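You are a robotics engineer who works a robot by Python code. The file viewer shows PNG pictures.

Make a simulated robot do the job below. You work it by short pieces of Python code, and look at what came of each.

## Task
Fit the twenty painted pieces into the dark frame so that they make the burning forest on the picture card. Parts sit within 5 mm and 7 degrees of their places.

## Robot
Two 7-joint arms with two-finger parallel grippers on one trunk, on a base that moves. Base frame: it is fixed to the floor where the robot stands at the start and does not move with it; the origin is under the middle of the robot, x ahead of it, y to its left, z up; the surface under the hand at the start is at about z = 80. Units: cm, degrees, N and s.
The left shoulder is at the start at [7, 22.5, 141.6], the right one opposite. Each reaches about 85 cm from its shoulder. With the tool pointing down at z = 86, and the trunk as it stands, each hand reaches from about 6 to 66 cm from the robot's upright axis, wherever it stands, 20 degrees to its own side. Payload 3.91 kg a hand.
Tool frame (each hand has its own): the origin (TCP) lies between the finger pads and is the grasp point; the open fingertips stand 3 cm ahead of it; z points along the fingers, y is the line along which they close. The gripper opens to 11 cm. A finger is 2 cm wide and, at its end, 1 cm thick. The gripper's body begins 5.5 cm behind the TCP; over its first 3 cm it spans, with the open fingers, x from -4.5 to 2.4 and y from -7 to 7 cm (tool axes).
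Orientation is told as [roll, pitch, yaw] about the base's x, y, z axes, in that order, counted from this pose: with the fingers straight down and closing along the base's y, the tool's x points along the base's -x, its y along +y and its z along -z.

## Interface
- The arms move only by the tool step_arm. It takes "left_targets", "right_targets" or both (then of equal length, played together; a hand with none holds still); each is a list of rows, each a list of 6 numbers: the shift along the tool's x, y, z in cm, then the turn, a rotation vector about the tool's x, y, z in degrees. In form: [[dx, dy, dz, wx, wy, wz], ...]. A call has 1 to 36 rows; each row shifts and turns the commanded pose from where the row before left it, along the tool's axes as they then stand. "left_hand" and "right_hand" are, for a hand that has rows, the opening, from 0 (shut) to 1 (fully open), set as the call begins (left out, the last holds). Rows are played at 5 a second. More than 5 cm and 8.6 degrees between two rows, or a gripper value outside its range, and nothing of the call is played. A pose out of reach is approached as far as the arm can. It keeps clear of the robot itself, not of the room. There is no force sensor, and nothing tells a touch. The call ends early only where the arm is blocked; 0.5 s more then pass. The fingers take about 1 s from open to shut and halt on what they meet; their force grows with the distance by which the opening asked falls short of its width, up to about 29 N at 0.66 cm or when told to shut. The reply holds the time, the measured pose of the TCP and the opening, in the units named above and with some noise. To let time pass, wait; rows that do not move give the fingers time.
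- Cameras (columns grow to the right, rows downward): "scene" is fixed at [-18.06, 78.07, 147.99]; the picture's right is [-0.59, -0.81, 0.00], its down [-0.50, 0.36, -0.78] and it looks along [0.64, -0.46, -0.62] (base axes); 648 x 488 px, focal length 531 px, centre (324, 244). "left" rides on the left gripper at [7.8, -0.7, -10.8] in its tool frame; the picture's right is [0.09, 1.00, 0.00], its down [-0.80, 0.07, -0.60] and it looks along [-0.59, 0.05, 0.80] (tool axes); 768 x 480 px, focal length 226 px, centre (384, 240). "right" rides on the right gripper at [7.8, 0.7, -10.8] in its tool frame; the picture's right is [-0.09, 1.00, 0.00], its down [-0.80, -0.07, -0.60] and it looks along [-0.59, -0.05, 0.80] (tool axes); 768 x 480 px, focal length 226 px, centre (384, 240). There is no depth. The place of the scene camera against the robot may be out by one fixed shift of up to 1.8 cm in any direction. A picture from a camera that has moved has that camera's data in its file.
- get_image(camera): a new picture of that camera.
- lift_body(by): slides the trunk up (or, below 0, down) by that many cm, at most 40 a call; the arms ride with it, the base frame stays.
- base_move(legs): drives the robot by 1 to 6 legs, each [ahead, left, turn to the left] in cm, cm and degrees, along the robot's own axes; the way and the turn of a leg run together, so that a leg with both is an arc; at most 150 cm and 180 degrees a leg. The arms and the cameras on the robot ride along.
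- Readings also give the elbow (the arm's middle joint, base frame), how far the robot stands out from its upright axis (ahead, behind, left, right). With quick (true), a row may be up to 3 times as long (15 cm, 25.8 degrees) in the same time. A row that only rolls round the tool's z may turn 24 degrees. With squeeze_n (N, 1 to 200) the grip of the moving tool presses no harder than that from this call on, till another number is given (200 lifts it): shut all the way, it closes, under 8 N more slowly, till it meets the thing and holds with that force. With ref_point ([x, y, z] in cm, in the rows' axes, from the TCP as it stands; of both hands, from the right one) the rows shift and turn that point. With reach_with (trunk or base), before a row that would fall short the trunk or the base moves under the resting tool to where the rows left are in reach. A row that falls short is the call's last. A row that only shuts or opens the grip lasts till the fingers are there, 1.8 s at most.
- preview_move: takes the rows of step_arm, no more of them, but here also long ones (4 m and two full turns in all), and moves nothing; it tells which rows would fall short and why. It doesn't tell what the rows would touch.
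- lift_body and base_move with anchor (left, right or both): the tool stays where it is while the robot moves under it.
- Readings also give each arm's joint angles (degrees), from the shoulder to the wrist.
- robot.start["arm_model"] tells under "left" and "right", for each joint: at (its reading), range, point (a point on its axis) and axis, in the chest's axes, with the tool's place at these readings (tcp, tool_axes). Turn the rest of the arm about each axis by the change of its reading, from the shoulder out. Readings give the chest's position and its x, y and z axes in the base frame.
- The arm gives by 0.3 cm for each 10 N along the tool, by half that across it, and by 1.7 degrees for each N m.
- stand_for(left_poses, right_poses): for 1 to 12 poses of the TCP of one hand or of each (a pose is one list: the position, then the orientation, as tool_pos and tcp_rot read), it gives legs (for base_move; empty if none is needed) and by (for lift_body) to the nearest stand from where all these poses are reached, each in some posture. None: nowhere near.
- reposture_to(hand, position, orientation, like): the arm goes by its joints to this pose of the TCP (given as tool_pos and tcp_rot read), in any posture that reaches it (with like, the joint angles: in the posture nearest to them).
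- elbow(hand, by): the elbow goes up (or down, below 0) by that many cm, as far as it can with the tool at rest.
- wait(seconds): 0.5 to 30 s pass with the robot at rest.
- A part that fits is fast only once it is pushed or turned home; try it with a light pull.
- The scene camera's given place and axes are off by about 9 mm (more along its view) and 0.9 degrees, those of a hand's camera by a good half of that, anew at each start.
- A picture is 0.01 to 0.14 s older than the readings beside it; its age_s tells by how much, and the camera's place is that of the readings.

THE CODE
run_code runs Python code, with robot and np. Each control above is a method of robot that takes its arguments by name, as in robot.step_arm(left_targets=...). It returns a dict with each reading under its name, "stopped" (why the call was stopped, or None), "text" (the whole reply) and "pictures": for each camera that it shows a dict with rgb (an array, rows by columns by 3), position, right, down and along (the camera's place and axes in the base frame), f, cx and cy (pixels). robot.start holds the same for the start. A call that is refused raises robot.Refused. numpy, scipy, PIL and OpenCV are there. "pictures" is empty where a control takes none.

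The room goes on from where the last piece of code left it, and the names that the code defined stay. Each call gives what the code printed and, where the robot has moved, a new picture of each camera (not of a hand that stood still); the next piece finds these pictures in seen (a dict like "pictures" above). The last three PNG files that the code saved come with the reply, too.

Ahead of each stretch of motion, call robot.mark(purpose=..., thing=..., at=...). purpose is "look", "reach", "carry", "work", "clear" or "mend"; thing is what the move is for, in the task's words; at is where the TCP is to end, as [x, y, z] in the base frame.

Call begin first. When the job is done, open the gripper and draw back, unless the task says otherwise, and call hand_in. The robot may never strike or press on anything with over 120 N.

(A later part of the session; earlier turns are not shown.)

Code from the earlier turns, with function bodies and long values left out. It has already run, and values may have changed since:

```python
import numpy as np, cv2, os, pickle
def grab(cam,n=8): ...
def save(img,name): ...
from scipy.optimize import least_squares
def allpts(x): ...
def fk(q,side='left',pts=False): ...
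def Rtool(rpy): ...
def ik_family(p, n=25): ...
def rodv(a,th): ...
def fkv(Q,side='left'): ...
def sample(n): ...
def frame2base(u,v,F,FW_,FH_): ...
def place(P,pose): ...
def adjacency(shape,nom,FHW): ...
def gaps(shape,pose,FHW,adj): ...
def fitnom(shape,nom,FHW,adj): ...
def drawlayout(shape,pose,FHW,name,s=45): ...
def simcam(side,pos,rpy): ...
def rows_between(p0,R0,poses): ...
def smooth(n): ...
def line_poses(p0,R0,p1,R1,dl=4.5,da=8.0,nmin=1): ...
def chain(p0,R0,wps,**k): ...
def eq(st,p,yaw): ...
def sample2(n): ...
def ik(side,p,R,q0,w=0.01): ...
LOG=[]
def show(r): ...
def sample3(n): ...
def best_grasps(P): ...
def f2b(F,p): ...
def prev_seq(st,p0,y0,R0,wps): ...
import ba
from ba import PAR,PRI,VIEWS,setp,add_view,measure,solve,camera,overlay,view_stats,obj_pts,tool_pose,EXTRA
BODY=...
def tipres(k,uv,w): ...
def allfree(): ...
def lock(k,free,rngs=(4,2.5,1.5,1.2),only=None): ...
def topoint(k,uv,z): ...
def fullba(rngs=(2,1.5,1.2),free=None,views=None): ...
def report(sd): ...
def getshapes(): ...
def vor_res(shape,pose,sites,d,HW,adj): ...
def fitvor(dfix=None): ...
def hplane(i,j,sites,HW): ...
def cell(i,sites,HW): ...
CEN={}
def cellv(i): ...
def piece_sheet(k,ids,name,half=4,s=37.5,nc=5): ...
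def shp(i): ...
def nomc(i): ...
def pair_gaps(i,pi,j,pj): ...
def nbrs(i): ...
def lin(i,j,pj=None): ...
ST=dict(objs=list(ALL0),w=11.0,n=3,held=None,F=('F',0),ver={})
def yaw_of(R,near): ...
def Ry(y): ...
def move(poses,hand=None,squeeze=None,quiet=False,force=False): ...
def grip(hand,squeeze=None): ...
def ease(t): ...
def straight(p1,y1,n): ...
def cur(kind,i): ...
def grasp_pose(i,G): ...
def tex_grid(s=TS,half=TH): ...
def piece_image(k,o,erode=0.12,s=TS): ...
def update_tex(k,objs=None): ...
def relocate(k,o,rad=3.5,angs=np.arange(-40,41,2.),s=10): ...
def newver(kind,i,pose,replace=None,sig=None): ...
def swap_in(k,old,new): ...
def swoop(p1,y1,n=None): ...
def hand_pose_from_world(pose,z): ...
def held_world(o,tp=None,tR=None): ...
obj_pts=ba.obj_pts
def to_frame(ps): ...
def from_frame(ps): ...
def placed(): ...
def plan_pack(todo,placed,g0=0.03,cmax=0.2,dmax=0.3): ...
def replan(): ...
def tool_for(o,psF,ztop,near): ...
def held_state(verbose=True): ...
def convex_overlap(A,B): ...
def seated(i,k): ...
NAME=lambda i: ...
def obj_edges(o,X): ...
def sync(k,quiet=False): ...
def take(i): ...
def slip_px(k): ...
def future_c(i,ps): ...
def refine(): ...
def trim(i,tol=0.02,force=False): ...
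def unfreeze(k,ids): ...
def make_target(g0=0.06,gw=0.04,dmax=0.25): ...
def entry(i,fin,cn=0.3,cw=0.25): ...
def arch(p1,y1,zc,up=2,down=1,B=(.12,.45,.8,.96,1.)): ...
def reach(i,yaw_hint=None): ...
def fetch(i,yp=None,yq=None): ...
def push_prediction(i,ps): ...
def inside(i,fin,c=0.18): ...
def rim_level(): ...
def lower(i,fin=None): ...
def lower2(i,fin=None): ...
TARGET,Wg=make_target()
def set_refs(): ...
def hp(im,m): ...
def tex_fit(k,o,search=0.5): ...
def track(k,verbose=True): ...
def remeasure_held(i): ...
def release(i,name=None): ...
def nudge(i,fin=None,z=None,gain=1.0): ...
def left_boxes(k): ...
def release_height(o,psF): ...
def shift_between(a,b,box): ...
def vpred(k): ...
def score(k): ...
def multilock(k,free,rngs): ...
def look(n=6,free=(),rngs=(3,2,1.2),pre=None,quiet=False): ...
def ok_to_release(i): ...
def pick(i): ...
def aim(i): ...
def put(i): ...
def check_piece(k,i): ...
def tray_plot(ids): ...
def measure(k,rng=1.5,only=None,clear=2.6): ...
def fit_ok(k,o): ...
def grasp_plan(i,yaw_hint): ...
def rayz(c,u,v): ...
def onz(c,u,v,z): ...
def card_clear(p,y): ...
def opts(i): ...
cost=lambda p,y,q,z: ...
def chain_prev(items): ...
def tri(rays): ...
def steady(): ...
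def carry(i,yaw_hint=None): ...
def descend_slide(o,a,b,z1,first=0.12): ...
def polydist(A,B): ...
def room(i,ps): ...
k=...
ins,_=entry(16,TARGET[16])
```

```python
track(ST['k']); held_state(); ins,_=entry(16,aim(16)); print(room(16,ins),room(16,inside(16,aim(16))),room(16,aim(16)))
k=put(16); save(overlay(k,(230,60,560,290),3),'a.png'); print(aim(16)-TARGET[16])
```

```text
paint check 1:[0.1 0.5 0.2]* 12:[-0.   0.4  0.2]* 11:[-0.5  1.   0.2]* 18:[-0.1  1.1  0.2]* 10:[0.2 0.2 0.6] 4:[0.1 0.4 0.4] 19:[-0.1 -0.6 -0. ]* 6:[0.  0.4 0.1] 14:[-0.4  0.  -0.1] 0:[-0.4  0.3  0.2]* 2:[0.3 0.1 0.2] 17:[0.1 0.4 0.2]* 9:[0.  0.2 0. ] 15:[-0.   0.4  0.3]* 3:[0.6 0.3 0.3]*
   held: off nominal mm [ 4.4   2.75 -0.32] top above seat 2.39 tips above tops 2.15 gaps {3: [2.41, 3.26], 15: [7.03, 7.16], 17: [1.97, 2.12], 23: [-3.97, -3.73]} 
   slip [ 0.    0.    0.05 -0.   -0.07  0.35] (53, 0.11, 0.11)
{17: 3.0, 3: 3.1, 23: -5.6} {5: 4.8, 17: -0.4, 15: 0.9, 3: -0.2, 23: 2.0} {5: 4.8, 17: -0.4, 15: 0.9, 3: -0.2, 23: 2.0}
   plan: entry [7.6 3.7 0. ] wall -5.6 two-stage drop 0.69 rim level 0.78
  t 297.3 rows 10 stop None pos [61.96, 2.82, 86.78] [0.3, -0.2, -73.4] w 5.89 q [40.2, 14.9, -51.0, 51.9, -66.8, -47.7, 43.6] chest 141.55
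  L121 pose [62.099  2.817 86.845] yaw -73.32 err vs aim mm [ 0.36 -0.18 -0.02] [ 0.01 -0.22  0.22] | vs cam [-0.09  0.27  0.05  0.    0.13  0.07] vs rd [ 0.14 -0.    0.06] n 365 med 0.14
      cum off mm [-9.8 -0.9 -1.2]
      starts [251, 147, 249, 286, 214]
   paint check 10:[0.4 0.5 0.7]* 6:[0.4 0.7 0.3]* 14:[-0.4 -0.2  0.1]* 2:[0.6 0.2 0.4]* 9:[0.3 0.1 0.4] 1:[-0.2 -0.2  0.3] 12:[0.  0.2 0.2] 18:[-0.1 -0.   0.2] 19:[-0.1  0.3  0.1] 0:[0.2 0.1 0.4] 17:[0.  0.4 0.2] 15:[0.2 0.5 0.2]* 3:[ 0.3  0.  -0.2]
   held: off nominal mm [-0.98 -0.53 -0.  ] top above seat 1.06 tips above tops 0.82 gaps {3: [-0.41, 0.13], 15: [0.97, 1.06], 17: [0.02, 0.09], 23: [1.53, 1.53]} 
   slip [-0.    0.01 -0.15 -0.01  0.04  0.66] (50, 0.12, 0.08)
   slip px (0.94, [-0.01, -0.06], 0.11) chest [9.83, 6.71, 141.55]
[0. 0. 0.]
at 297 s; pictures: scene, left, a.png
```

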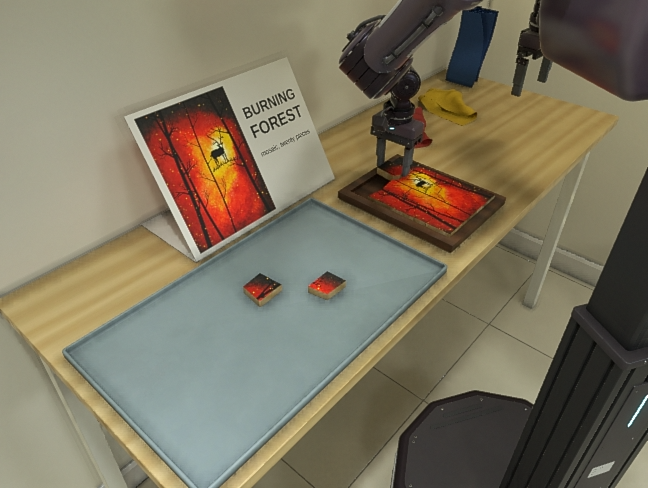

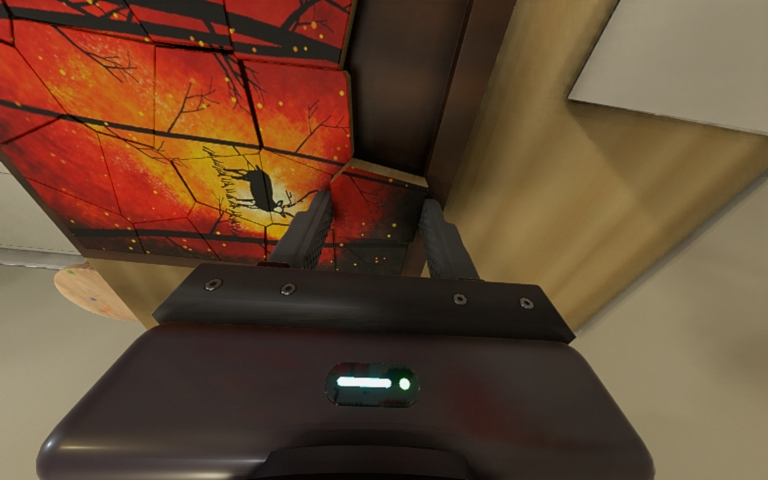

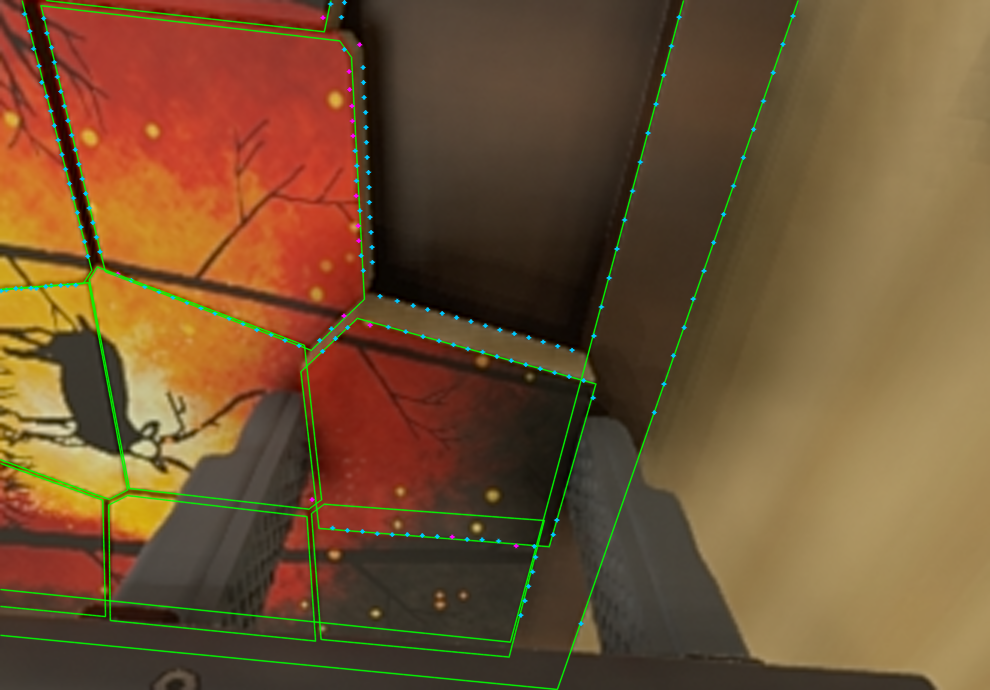

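```python
k=nudge(16,aim(16)+[0,-0.03,0])
if ok_to_release(16): k=release(16)
save(overlay(k,(230,60,560,290),3),'a.png')
```

```text
t 298.5 rows 4 stop None pos [61.95, 2.45, 86.48] [0.0, 0.3, -73.5] w 5.89 q [40.4, 14.1, -51.2, 50.2, -66.4, -47.5, 42.9] chest 141.55
  L122 pose [62.046  2.704 86.322] yaw -73.55 err vs aim mm [-0.13 -0.95 -1.58] [ 0.11  0.49 -0.2 ] | vs cam [ 0.04  0.1  -0.12 -0.25  0.3  -0.09] vs rd [ 0.1   0.25 -0.16] n 383 med 0.25
      cum off mm [-10.   -1.8  -2.7]
      starts [245, 251, 194, 245, 226]
   paint check 9:[0.4 0.4 0.2]* 1:[0.5 0.2 0.4]* 12:[0.7 0.7 0. ]* 18:[0.7 0.5 0.1]* 19:[ 0.8  0.5 -0.1]* 0:[0.7 0.5 0.1]* 17:[-0.2  0.9  0. ]* 3:[ 0.4  0.1 -0.5] 10:[-0.2  0.1  0.1] 6:[ 0.5  0.5 -0. ]* 14:[ 0.4  0.5 -0.3]* 2:[0.3 0.4 0.1]* 15:[-0.3 -0.1 -0.3]
   held: off nominal mm [-1.67 -1.23 -0.22] top above seat 0.50 tips above tops 0.27 gaps {3: [-1.18, -0.43], 15: [0.13, 0.36], 17: [0.5, 0.63], 23: [2.14, 2.29]} 
   slip [-0.    0.03 -0.23 -0.01  0.12  0.83] (46, 0.21, 0.04)
   slip px (0.94, [0.0, -0.05], 0.12) chest [9.83, 6.7, 141.55]
   release ok? True off target [-0.2  -0.86 -0.22] above release height -0.19
  t 299.4 rows 1 stop None pos [61.97, 2.47, 86.48] [0.2, -0.1, -73.5] w 6.85 q [40.2, 14.5, -51.3, 51.0, -66.0, -47.4, 42.9] chest 141.55
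  L123 pose [62.092  2.786 86.31 ] yaw -73.40 err vs aim mm [0.28 0.62 0.15] [-0.31 -0.38  0.09] | vs cam [-0.02  0.26 -0.1  -0.19  0.38  0.05] vs rd [ 0.12  0.32 -0.17] n 291 med 0.19
      cum off mm [-9.5 -1.  -2.8]
      starts [210, 186, 175, 221, 161]
   paint check 3:[ 0.7  1.  -0.2]* 10:[0.  0.6 0.4]* 15:[0.  0.7 0.5]* 9:[0.4 0.2 0.2]* 1:[-0.   0.   0.4] 12:[0.1 0.4 0.2]* 18:[-0.   0.2  0.2] 19:[-0.1  0.5  0.2]* 0:[0.2 0.3 0.2] 17:[0.1 0.6 0.2]* 6:[0.4 0.6 0.1]* 14:[0.2 0.1 0.2] 2:[0.4 0.4 0.2]* 16:[-0.4  0.2  0.2]*
   SEATED 16 off nominal mm [-1.47  0.27  0.28] gaps {3: [-0.13, -0.04], 15: [0.22, 0.45], 17: [-0.09, -0.05], 23: [2.12, 1.91]} dz,tilt [-0.05  0.15 -3.63] +- [0.04 0.23 0.88] (55, 0.22, 0.24)
at 299 s; pictures: scene, left, a.png
```

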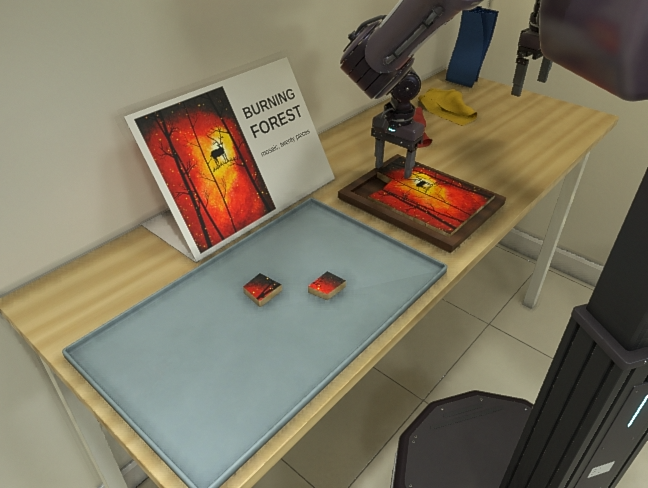

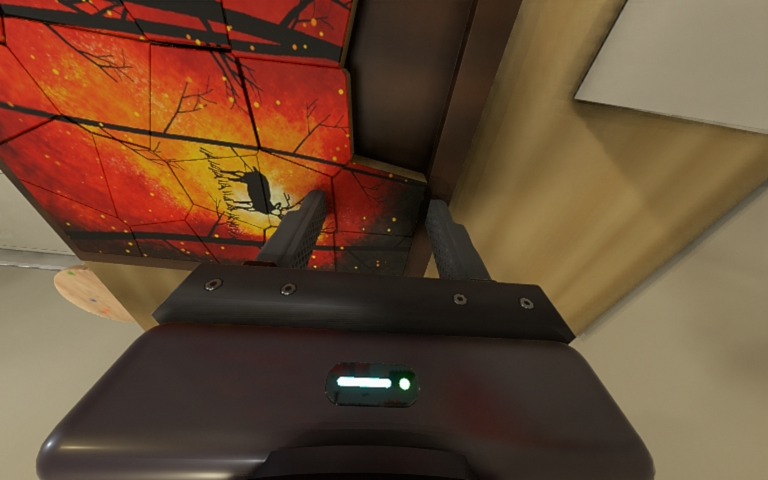

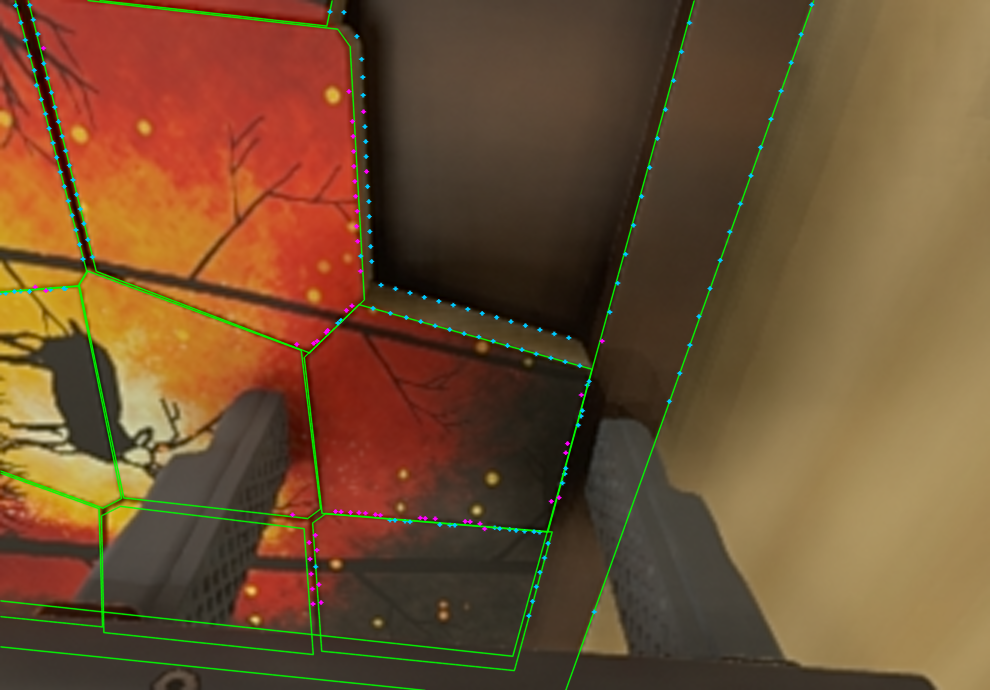

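```python
LP=np.array([[1.5,0],[-1.5,0],[0,1.5],[0,-1.5]])
def paint_obs(k):
    set_refs(); out={}
    for o in [q for q in VIEWS[k]['objs'] if q[0]=='f']:
        r=tex_fit(k,o)
        if r is None: continue
        ps,ncc,sd,fr=r
        if ncc<0.55 or sd[:2].max()>0.035: continue
        c=camera(k); X=np.c_[place(LP,ps),np.full(4,PAR['zfr'][0])]; pxcm=c['f']/np.linalg.norm(X.mean(0)-c['position'])
        out[o[1]]=(ba.proj(c,X),np.hypot(np.hypot(0.012,sd[:2].max())*pxcm,0.12),ps,ncc)
    VIEWS[k]['paint']=out; return out
def joint(views,epoch=lambda k,j:0,prior=None,free_views=None,verbose=True):
    """view poses and piece poses from frame edges, paint and the arm's readings"""
    F=ST['F']; keys={}; fv=list(views if free_views is None else free_views)
    for k in views:
        for j,ob in VIEWS[k]['paint'].items(): keys.setdefault((j,epoch(k,j)),ob[2].copy())
    kl=list(keys); x0=np.concatenate([PAR['v',k] for k in fv]+[keys[q] for q in kl]); nv=6*len(fv); XF=obj_pts(F)
    sg=np.array([.1,.1,.09,.15,.15,.15])
    def res(x):
        for n,k in enumerate(fv): PAR['v',k][:]=x[6*n:6*n+6]
        P={q:x[nv+3*n:nv+3*n+3] for n,q in enumerate(kl)}; r=[]
        for k in views:
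            c=camera(k); v=VIEWS[k]
            if k in fv: r.append((PAR['v',k]-PRI['v',k][0])/(sg if k[0]=='L' else sg*2))
            if F in v['meas']: M=v['meas'][F]; r.append(ba.edge_res(c,XF,M)*M[:,4]/0.5)
            for j,(uv,s,_,_) in v['paint'].items(): r.append(((ba.proj(c,np.c_[place(LP,P[j,epoch(k,j)]),np.full(4,PAR['zfr'][0])])-uv)/(2*s)).ravel())
        if prior:
            for q in kl:
                if q[0] in prior: r.append((P[q]-prior[q[0]][0])/prior[q[0]][1])
        return np.concatenate(r)
    R=least_squares(res,x0,loss='cauchy',f_scale=1.5,max_nfev=25); res(R.x)
    if verbose:
        for k in fv: print('  ',k,PAR['v',k].round(2),'vs rd',(tool_pose(k)[0]-VIEWS[k]['rd']['left_tool_pos']).round(2) if 'rd' in VIEWS[k] and k[0]=='L' else '',len(VIEWS[k]['paint']))
    return {q:R.x[nv+3*n:nv+3*n+3] for n,q in enumerate(kl)}
def offs(ps,j): return ((to_frame(ps)-np.r_[CEN[j],0])*[10,10,1]).round(1).tolist()
print([k for k in VIEWS if k[0]!='L'], BODY.keys())
```

```text
['S0', 'R0', 'R1', 'R3'] dict_keys(['left', 'right'])
at 299 s; pictures: none, as the robot has not moved
```

```python
def right_view(n=10):
    ST['n']+=1; k='R%d'%ST['n']; v=grab('right',n); v['occ']=BODY['right']; v['rd']=LOG[-1]
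    add_view(k,v,[o for o in ST['objs'] if o[0] in'Ff'],LOG[-1]['right_gripper_width'],sig=(.2,.2,.2,.3,.3,.3))
    for rng in(3,2,1.2):
        measure(k,rng); VIEWS[k]['meas']={ST['F']:VIEWS[k]['meas'][ST['F']]}; solve([('v',k)],[k],iters=4,extra=False,cs=rng*2)
    return k
kr=right_view(); print(kr,PAR['v',kr],view_stats(kr))
vs=['L106','L109','L113','L114','L116','L120','L121','L122','L123',kr]
for k in vs: paint_obs(k)
def ep(k,j):
    n=int(k[1:])
    if j in(15,17): return sum(n>=t for t in(107,114,121,122))
    if j in(4,19): return sum(n>=t for t in(108,))
    if j in(3,): return sum(n>=t for t in(121,122))
    return 0
J=joint(vs,ep)
for q in sorted(J): print(q,offs(J[q],q[0]))
save(overlay(kr,(230,0,560,280),3.5),'a.png')
```

```text
R124 [ 0.09456084 -0.06493139 -0.17911351  0.12611293  0.04514283  0.03975352] {('F', 0): (84, 0.05, 0.1)}
   L106 [ 0.13  0.07 -0.09  0.02 -0.03 -0.06] vs rd [0.27 0.   0.11] 6
   L109 [ 0.19  0.04  0.06 -0.01 -0.01 -0.08] vs rd [ 0.29 -0.02  0.04] 7
   L113 [ 0.03  0.04  0.03 -0.07 -0.13  0.02] vs rd [0.05 0.01 0.03] 10
   L114 [ 0.02 -0.   -0.1  -0.15 -0.13 -0.06] vs rd [0.02 0.07 0.07] 10
   L116 [-0.08  0.17  0.07  0.04 -0.08  0.  ] vs rd [0.14 0.06 0.04] 11
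   L120 [-0.16  0.14  0.08 -0.08 -0.14 -0.04] vs rd [0.09 0.07 0.08] 15
   L121 [-0.11  0.21  0.07 -0.02 -0.04 -0.02] vs rd [ 0.12 -0.07  0.09] 13
   L122 [-0.02  0.02 -0.02  0.01  0.02 -0.09] vs rd [ 0.03  0.17 -0.06] 13
   L123 [-0.1   0.11  0.02 -0.04  0.01 -0.1 ] vs rd [ 0.04  0.17 -0.05] 14
   R124 [ 0.09 -0.07 -0.1   0.04  0.02  0.05] vs rd  12
(0, 0) [-1.4, -0.3, 0.2]
(1, 0) [0.2, -1.1, 0.5]
(2, 0) [-1.0, 0.0, 0.3]
(3, 0) [-0.9, 0.6, 0.4]
(3, 1) [-1.0, -0.3, 0.2]
(3, 2) [-1.0, -0.7, -0.0]
(4, 0) [-2.0, 0.0, 0.2]
(4, 1) [-2.5, 0.2, 0.6]
(5, 0) [-1.3, -0.5, 0.0]
(6, 0) [-1.6, 0.3, 0.4]
(9, 0) [-0.5, -0.5, 0.1]
(10, 0) [-0.7, -0.1, -0.0]
(11, 0) [-0.3, -1.4, -0.1]
(12, 0) [-1.8, -1.2, 0.3]
(14, 0) [-0.5, -1.1, -0.1]
(15, 0) [-0.0, 1.0, -0.1]
(15, 1) [-0.1, -0.4, 0.1]
(15, 2) [-1.4, 0.2, 0.1]
(15, 3) [-1.4, 0.2, 0.2]
(15, 4) [-2.2, -0.0, 0.2]
(16, 0) [-2.3, -1.6, 0.0]
(17, 0) [-0.3, 0.2, -0.1]
(17, 1) [-0.1, -1.4, -0.0]
(17, 2) [-0.1, -1.2, -0.0]
(17, 3) [-0.0, -1.2, 0.0]
(17, 4) [-0.8, -0.8, -0.0]
(18, 0) [-0.6, -0.7, 0.1]
(19, 1) [-2.4, -1.6, 0.1]
at 299 s; pictures: a.png
```

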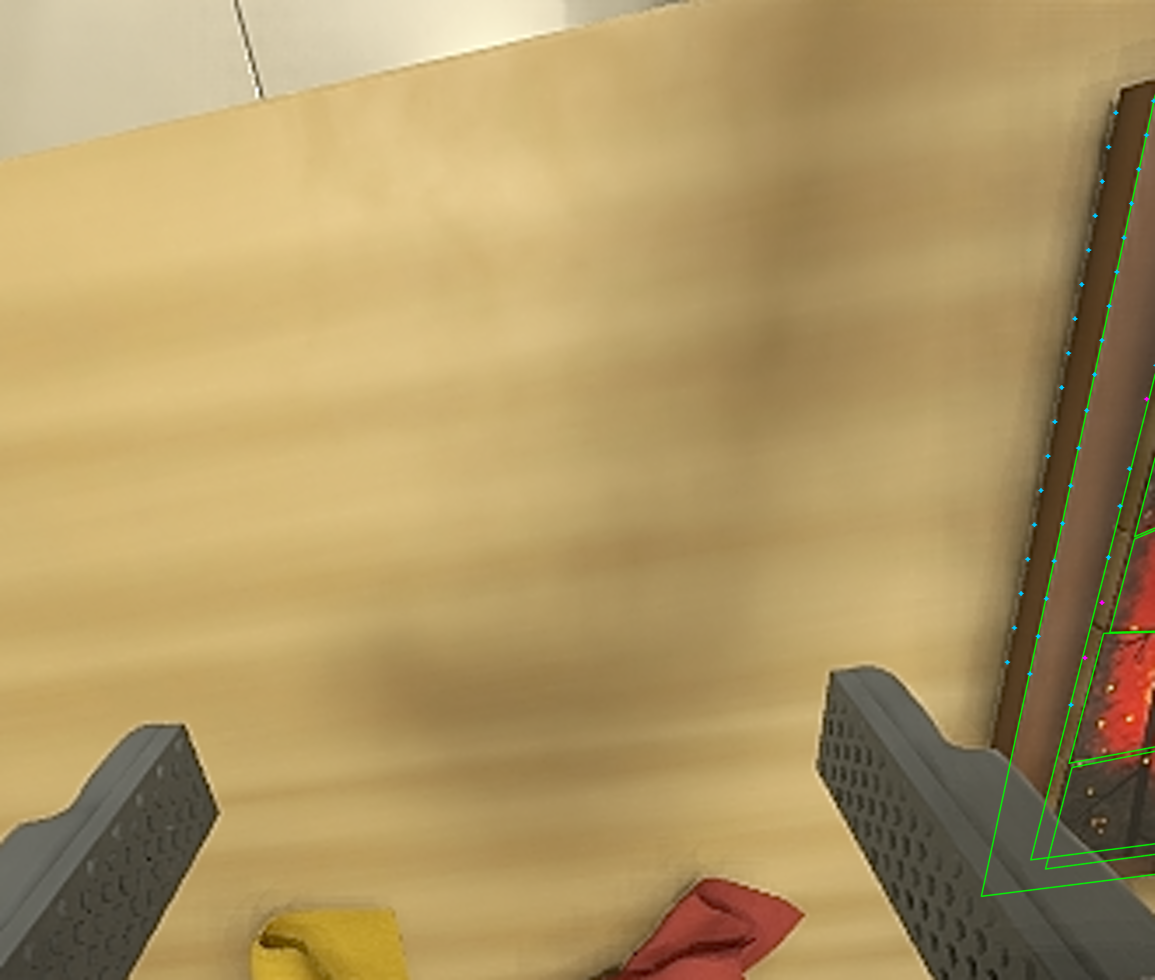

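```python
last={}
for (j,e),ps in sorted(J.items()): last[j]=ps
for j,ps in last.items():
    o=cur('f',j); o2=newver('f',j,ps.copy(),o,sig=np.array([.015,.015,.15])); swap_in('L123',o,o2)
for k in ('L120','L121','L122'): VIEWS[k]['meas']={o:M for o,M in VIEWS[k]['meas'].items() if o[0]!='f'}
measure('L123',1.2); sync('L123')
def track(k,verbose=True):
    """re-measure the view and the placed pieces by the frame's edges and the paint"""
    objs={o[1]:o for o in VIEWS[k]['objs'] if o[0]=='f'}; new=ST.get('new')
    for it in range(2):
        paint_obs(k)
        pr={j:(PAR[o].copy(),np.array([.025,.025,.3])*(10 if j==new or j in ST.get('loose',[]) else 1)) for j,o in objs.items()}
        J=joint([k],prior=pr,verbose=False); measure(k,1.2)
    msg=[]
    for (j,_),ps in J.items():
        o=objs[j]; d=ps-PAR[o]; big=np.hypot(*d[:2])>0.03 or abs(d[2])>0.5
        msg.append('%d:%s%s'%(j,(d*[10,10,1]).round(1),'*' if big else ''))
        if big: o2=newver('f',j,ps.copy(),o,sig=np.array([.015,.015,.15])); swap_in(k,o,o2)
    measure(k,1.2); sync(k,not verbose); ST['new']=None
    if verbose: print('   paint check',' '.join(msg))
def release(i,name=None):
    o=ST['held']; ps,z,g=held_state(False)
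    robot.mark(purpose='clear',thing=name or NAME(i),at=[float(v) for v in ST['p']+[0,0,2.5]])
    grip(ST['w']+1.0)
    f=newver('f',i,from_frame(ps),o); ST['held']=None; ST['new']=i
    k=look(free=[f],quiet=True); track(k); seated(i,k); return k
def refine():
    pickle.dump((PAR,PRI,{a:b for a,b in ST.items()}),open('state.pkl','wb'))
ST['loose']=[]; track('L123'); print({j:offs(PAR[cur('f',j)],j) for j in placed()})
for j in(13,7): ins,_=entry(j,TARGET[j]); print(j,(ins-TARGET[j]).round(2),room(j,ins),room(j,TARGET[j]))
save(overlay('L123',(230,60,560,290),3),'a.png')
```

```text
L123 pose [62.011  2.637 86.426] yaw -73.56 err vs aim mm [-0.53 -0.86  1.31] [-0.16 -0.74 -0.07] | vs cam [-0.1   0.11  0.02 -0.04  0.01 -0.1 ] vs rd [ 0.04  0.17 -0.05] n 347 med 0.25
      cum off mm [-10.3  -2.4  -1.6]
  L123 pose [62.007  2.653 86.438] yaw -73.52 err vs aim mm [-0.58 -0.7   1.43] [-0.2  -0.8  -0.03] | vs cam [-0.1   0.12  0.03 -0.07 -0.05 -0.06] vs rd [ 0.04  0.18 -0.04] n 351 med 0.24
      cum off mm [-10.4  -2.3  -1.5]
   paint check 0:[ 0. -0. -0.] 1:[-0.  -0.1  0.1] 2:[ 0.  0. -0.] 3:[-0.  0.  0.] 6:[ 0.1  0.  -0. ] 9:[-0. -0. -0.] 10:[-0.5 -0.2  0.1]* 12:[-0.   0.1 -0.1] 14:[-0. -0. -0.] 15:[0. 0. 0.] 16:[ 0.   0.1 -0. ] 17:[ 0. -0. -0.] 18:[ 0.  0. -0.] 19:[ 0. -0. -0.]
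{8: [-0.4, -0.9, 0.3], 0: [-1.4, -0.3, 0.2], 1: [0.2, -1.1, 0.5], 2: [-1.0, 0.0, 0.3], 3: [-1.0, -0.7, -0.0], 4: [-2.5, 0.2, 0.6], 5: [-1.3, -0.5, 0.0], 6: [-1.6, 0.3, 0.4], 9: [-0.5, -0.5, 0.1], 11: [-0.3, -1.4, -0.1], 12: [-1.8, -1.2, 0.3], 14: [-0.5, -1.1, -0.1], 15: [-2.2, -0.0, 0.2], 16: [-2.3, -1.6, 0.0], 17: [-0.8, -0.8, -0.0], 18: [-0.6, -0.7, 0.1], 19: [-2.4, -1.6, 0.1], 10: [-1.3, -0.1, 0.1]}
13 [0.26 0.08 0.  ] {16: 3.0, 17: 3.0, 19: 7.1, 23: -0.7} {16: 1.8, 17: 0.3, 19: 4.8, 23: 1.9}
7 [0.2  0.21 0.  ] {17: 3.0, 19: 3.5, 20: 0.1, 23: 0.1} {17: 0.2, 19: 2.0, 20: 2.1, 23: 2.0}
at 299 s; pictures: a.png
```

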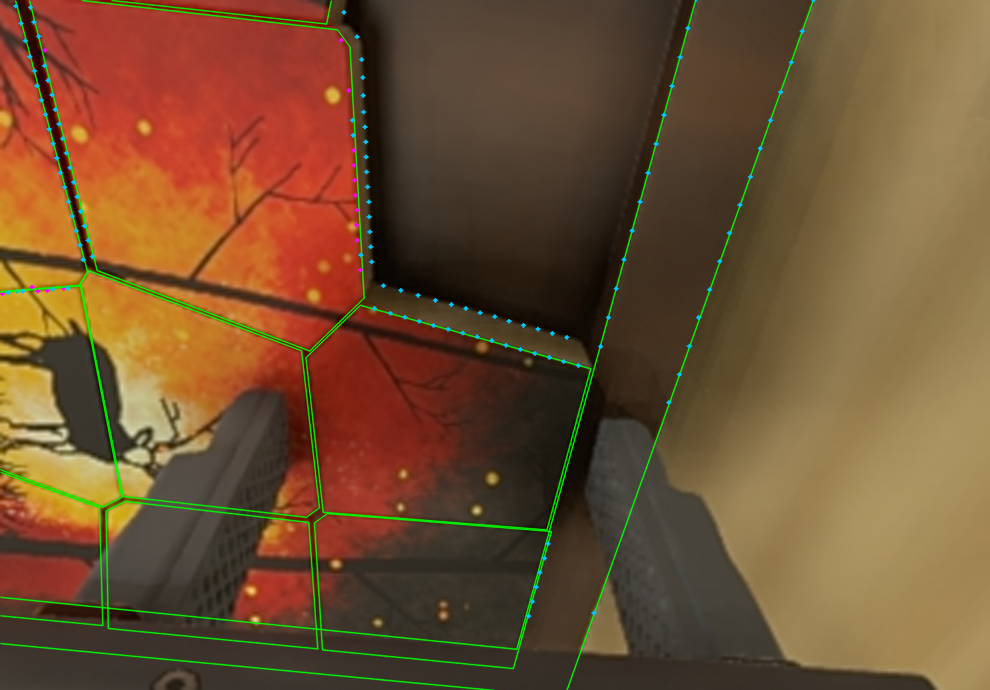

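```python
TARGET[13]=np.r_[CEN[13]+[-0.14,-0.16],0]; print(room(13,TARGET[13])); refine(); fetch(13)
```

```text
{16: 1.1, 17: 0.3, 19: 5.0, 23: 1.9}
  t 303.7 rows 16 stop None pos [40.15, 37.23, 86.4] [-0.2, 0.1, -76.9] w 5.67 q [-16.3, 80.4, -44.9, 108.9, -31.6, -25.7, 38.3] chest 141.56
  L125 pose [40.225 37.258 86.446] yaw -76.92 err vs aim mm [-0.57 -0.21 -0.23] [-0.    0.12  0.19] | vs cam [-0.12  0.13  0.05 -0.11 -0.06 -0.02] vs rd [0.07 0.03 0.05] n 138 med 0.09
      cum off mm [-11.   -2.5  -1.7]
      starts [110, 64, 110, 110, 112]
   piece 13 edges fit [ 0.    0.   -0.01] (54, 0.14, 0.13)
  t 304.5 rows 4 stop None pos [40.18, 37.23, 84.97] [-0.2, 0.1, -76.9] w 5.67 q [-15.7, 77.4, -45.2, 105.7, -31.4, -25.8, 35.9] chest 141.56
  L126 pose [40.404 37.302 84.958] yaw -76.95 err vs aim mm [1.18 0.22 0.88] [-0.09  0.06  0.17] | vs cam [ 0.06  0.17  0.04 -0.14 -0.12 -0.13] vs rd [ 0.22  0.07 -0.01] n 149 med 0.13
      cum off mm [-9.7 -2.3 -0.9]
      starts [113, 113, 58, 113, 113]
   trim mm [-1.18 -0.22 -0.88] -0.17
  t 305.9 rows 1 stop None pos [40.2, 37.25, 85.01] [-0.1, -0.5, -76.8] w 4.14 q [-15.9, 77.7, -45.2, 105.7, -31.0, -25.1, 35.7] chest 141.56
  L127 pose [40.428 37.301 84.996] yaw -76.92 err vs aim mm [ 0.24 -0.02  0.38] [-0.2   0.1   0.04] | vs cam [-0.02  0.23  0.02  0.17 -0.05 -0.04] vs rd [ 0.23  0.05 -0.01] n 131 med 0.06
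      cum off mm [-9.5 -2.3 -0.5]
   gripped: w 4.14 (plan 4.18) true depth 0.45 shift [0.11 0.02 0.25] (41, 0.05, 0.05)
  t 310.6 rows 20 stop None pos [61.35, 7.46, 87.93] [0.2, -0.3, 7.4] w 4.14 q [30.7, 19.3, -36.6, 62.4, -72.4, -56.5, 121.1] chest 141.49
  L128 pose [61.234  7.26  88.039] yaw 7.21 err vs aim mm [-3.45 -2.31 -1.54] [ 0.24 -0.07 -0.6 ] | vs cam [-0.18 -0.03  0.02  0.02  0.1  -0.19] vs rd [-0.12 -0.2   0.11] n 210 med 0.11
      cum off mm [-12.9  -4.6  -2. ]
   held: off nominal mm [-2.97 -0.94 -0.51] top above seat 2.14 tips above tops 2.01 gaps {16: [1.14, 1.59], 17: [-0.93, -0.68], 23: [3.37, 3.67]} 
   slip [-0.    0.02  0.08  0.   -0.01  0.07] (18, 0.07, 0.11)
   slip px (0.96, [-0.01, 0.03], 0.05) chest [9.65, 6.79, 141.49]
at 311 s; pictures: scene, left, a.png, b.png
```

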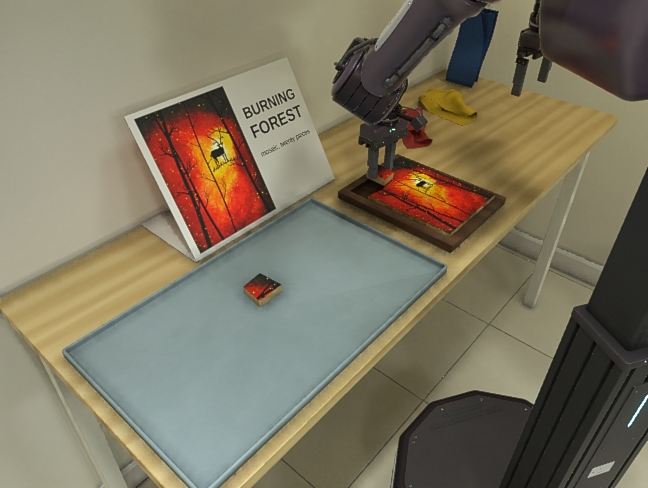

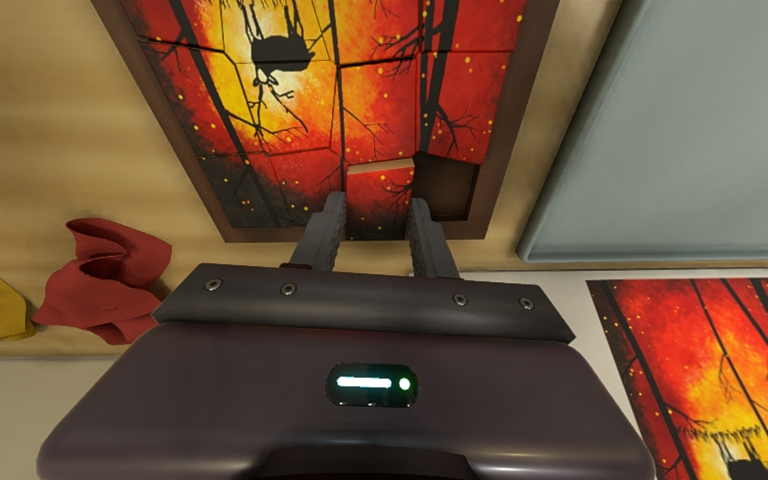

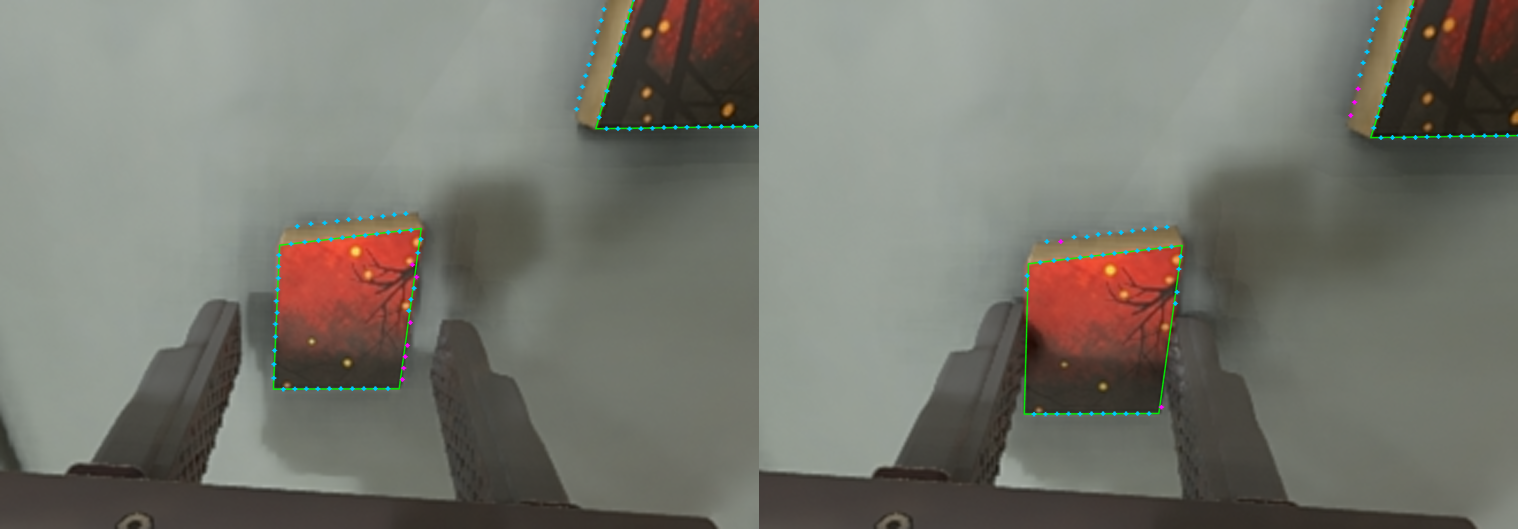

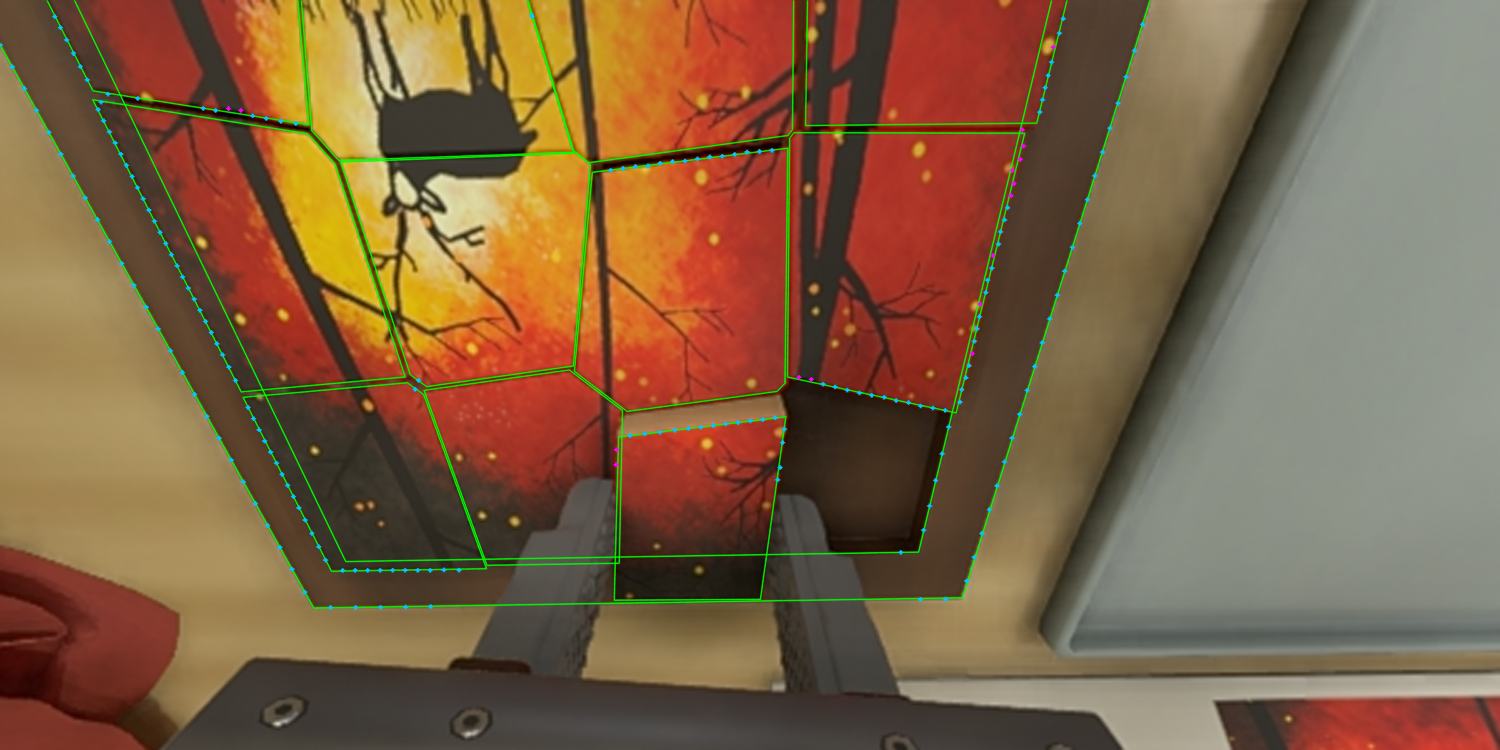

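```python
print(LOG[-1]['left_elbow'])
ST['loose']=[]; track(ST['k']); held_state(); ins,_=entry(13,aim(13)); print(room(13,ins),room(13,inside(13,aim(13))),room(13,aim(13)))
k=put(13); save(overlay(k,(230,60,560,290),3),'a.png'); print(aim(13)-TARGET[13])
```

```text
[40.78, 29.67, 117.85]
  L128 pose [61.218  7.25  88.051] yaw 7.31 err vs aim mm [-3.62 -2.41 -1.42] [ 0.32 -0.11 -0.5 ] | vs cam [-0.2  -0.04  0.03  0.1   0.06 -0.1 ] vs rd [-0.13 -0.21  0.12] n 226 med 0.10
      cum off mm [-13.1  -4.7  -1.9]
   paint check 3:[ 0.  0. -0.] 4:[0.1 0.  0. ] 5:[-0. -0.  0.] 6:[ 0.1 -0.1  0.3] 12:[-0.2  0.2 -0.1] 15:[-0.2 -0.1 -0.1] 16:[ 0.1 -0.   0. ] 17:[0.2 0.1 0. ] 19:[-0.1  0.1  0. ] 10:[-0.3 -0.1  0.1]*
   held: off nominal mm [-3.13 -0.97 -0.42] top above seat 2.15 tips above tops 2.02 gaps {16: [1.14, 1.51], 17: [-1.07, -0.89], 23: [3.56, 3.79]} 
   slip [-0.    0.02  0.08  0.   -0.01  0.07] (19, 0.07, 0.11)
{16: 3.0, 17: 3.0, 19: 6.8, 23: -0.4} {16: 0.9, 17: 0.6, 19: 5.0, 23: 1.9} {16: 0.9, 17: 0.6, 19: 5.0, 23: 1.9}
   plan: entry [2.2 1.8 0. ] wall -0.4 two-stage drop 0.58 rim level 0.78
  t 312.8 rows 10 stop None pos [61.53, 7.4, 86.96] [0.3, -0.2, 7.8] w 4.14 q [31.0, 18.9, -37.5, 60.2, -69.4, -55.7, 118.8] chest 141.49
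  L129 pose [61.484  7.29  87.018] yaw 7.71 err vs aim mm [0.77 0.45 0.54] [ 0.23  0.01 -0.02] | vs cam [-0.11 -0.04  0.08 -0.06  0.07 -0.23] vs rd [-0.05 -0.11  0.06] n 307 med 0.13
      cum off mm [-12.3  -4.2  -1.4]
  L129 pose [61.466  7.271 87.033] yaw 7.85 err vs aim mm [0.6  0.26 0.69] [ 0.37 -0.03  0.12] | vs cam [-0.13 -0.06  0.1   0.09  0.02 -0.09] vs rd [-0.06 -0.13  0.07] n 295 med 0.17
      cum off mm [-12.5  -4.4  -1.2]
   paint check 3:[-0.  0. -0.] 4:[ 0.1  0.1 -0.1] 5:[ 0.  -0.1  0. ] 12:[-0.2  0.1 -0.2] 15:[-0.2 -0.2 -0. ] 16:[ 0.1 -0.   0. ] 17:[0.1 0.  0. ] 19:[-0.1  0.1  0. ] 10:[-0.  -0.1  0. ]
   held: off nominal mm [-0.78 -1.33  0.13] top above seat 1.14 tips above tops 1.00 gaps {16: [1.37, 1.25], 17: [1.37, 1.16], 23: [1.39, 1.2]} 
   slip [-0.01  0.02  0.1   0.01  0.02 -0.  ] (30, 0.17, 0.07)
   slip px (0.96, [-0.02, 0.01], 0.03) chest [9.65, 6.79, 141.49]
[0. 0. 0.]
at 313 s; pictures: scene, left, a.png
```

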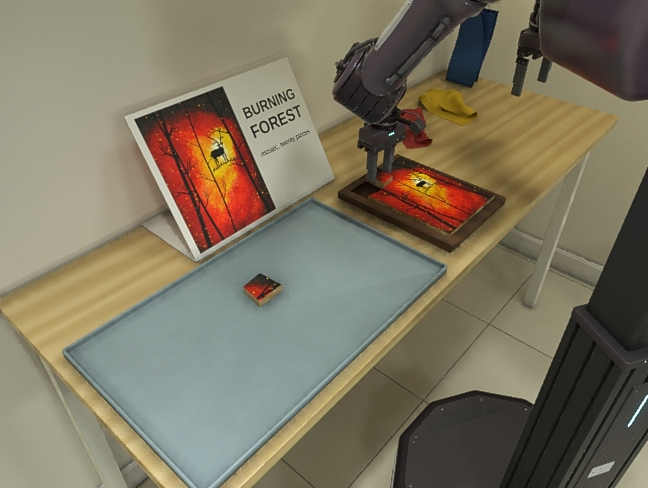

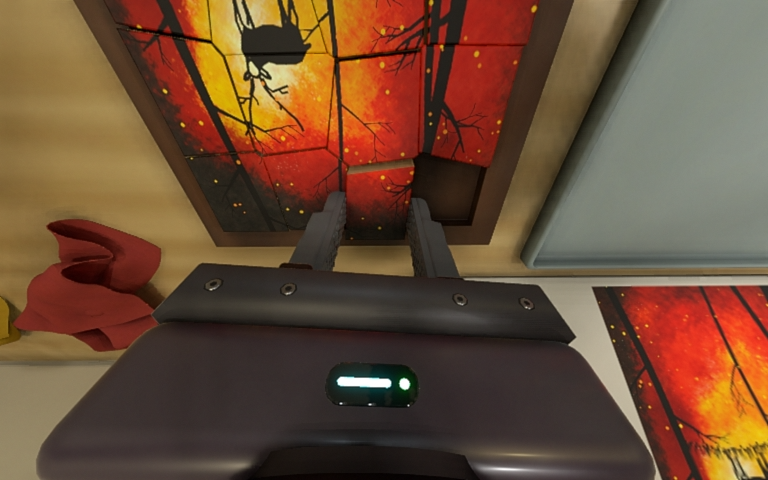

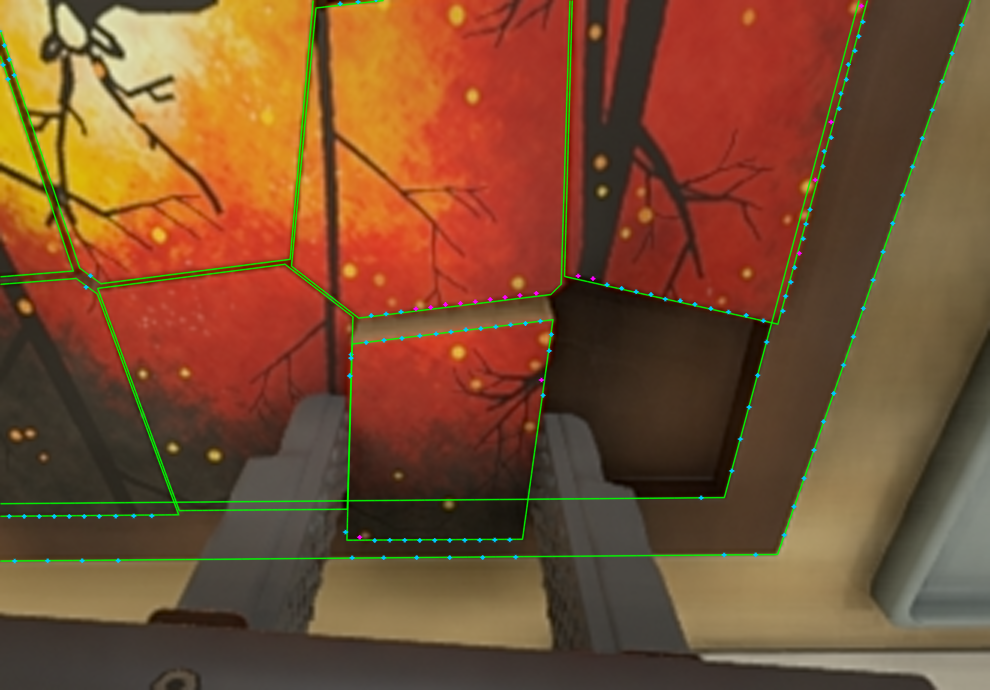

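```python
k=nudge(13,aim(13))
if ok_to_release(13): k=release(13)
save(overlay(k,(230,60,560,290),3),'a.png')
```

```text
t 314.0 rows 4 stop None pos [61.37, 7.36, 86.29] [-0.6, 0.0, 7.8] w 4.14 q [30.4, 19.3, -37.9, 59.9, -67.3, -54.3, 117.0] chest 141.5
  L130 pose [61.385  7.371 86.352] yaw 7.68 err vs aim mm [-0.29  1.22 -1.21] [-0.55  0.03 -0.04] | vs cam [-0.06 -0.13  0.    0.02  0.06 -0.14] vs rd [0.01 0.01 0.06] n 310 med 0.13
      cum off mm [-12.8  -3.2  -2.4]
  L130 pose [61.367  7.358 86.364] yaw 7.79 err vs aim mm [-0.47  1.09 -1.09] [-0.44  0.01  0.08] | vs cam [-0.08 -0.14  0.02  0.13  0.04 -0.02] vs rd [-0.   -0.    0.07] n 307 med 0.13
      cum off mm [-13.   -3.3  -2.3]
   paint check 3:[-0.  0. -0.] 4:[ 0.1  0.1 -0.1] 5:[-0. -0.  0.] 12:[-0.2  0.2 -0.2] 15:[-0.2 -0.1 -0.1] 16:[0. 0. 0.] 17:[0.  0.  0.1] 19:[-0.2  0.1  0. ] 10:[-0.1 -0.   0. ]
   held: off nominal mm [-1.71 -0.58  0.1 ] top above seat 0.47 tips above tops 0.34 gaps {16: [1.97, 1.88], 17: [0.53, 0.34], 23: [2.31, 2.14]} 
   slip [-0.01  0.02  0.12  0.01  0.11 -0.29] (29, 0.14, 0.1)
   slip px (0.96, [-0.0, 0.01], 0.04) chest [9.62, 6.79, 141.5]
   release ok? True off target [-0.31  1.02  0.1 ] above release height -0.11
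  t 314.7 rows 1 stop None pos [61.35, 7.31, 86.3] [-0.6, 0.0, 7.8] w 5.15 q [30.4, 19.2, -37.9, 59.9, -67.4, -54.4, 117.1] chest 141.49
  L131 pose [61.344  7.313 86.376] yaw 7.81 err vs aim mm [-0.23 -0.45  0.12] [-0.01  0.01  0.02] | vs cam [-0.08 -0.13  0.03  0.12 -0.   -0.01] vs rd [-0.01  0.    0.08] n 316 med 0.17
      cum off mm [-13.2  -3.8  -2.2]
   paint check 3:[ 0.  0. -0.] 4:[ 0.1  0.1 -0.1] 5:[ 0. -0.  0.] 12:[-0.2  0.2 -0.2] 15:[-0.1 -0.1 -0.1] 16:[ 0.1 -0.1  0. ] 17:[0.1 0.  0.1] 19:[-0.1  0.2  0. ] 10:[-0. -0.  0.] 13:[ 0.3 -0.3  0.5]*
   SEATED 13 off nominal mm [-2.09 -1.7  -0.15] gaps {16: [0.69, 0.81], 17: [-0.04, -0.05], 23: [2.61, 2.63]} dz,tilt [-0.25  1.72 -1.01] +- [0.37 0.66 3.35] (35, 0.63, 0.54)
at 315 s; pictures: scene, left, a.png
```

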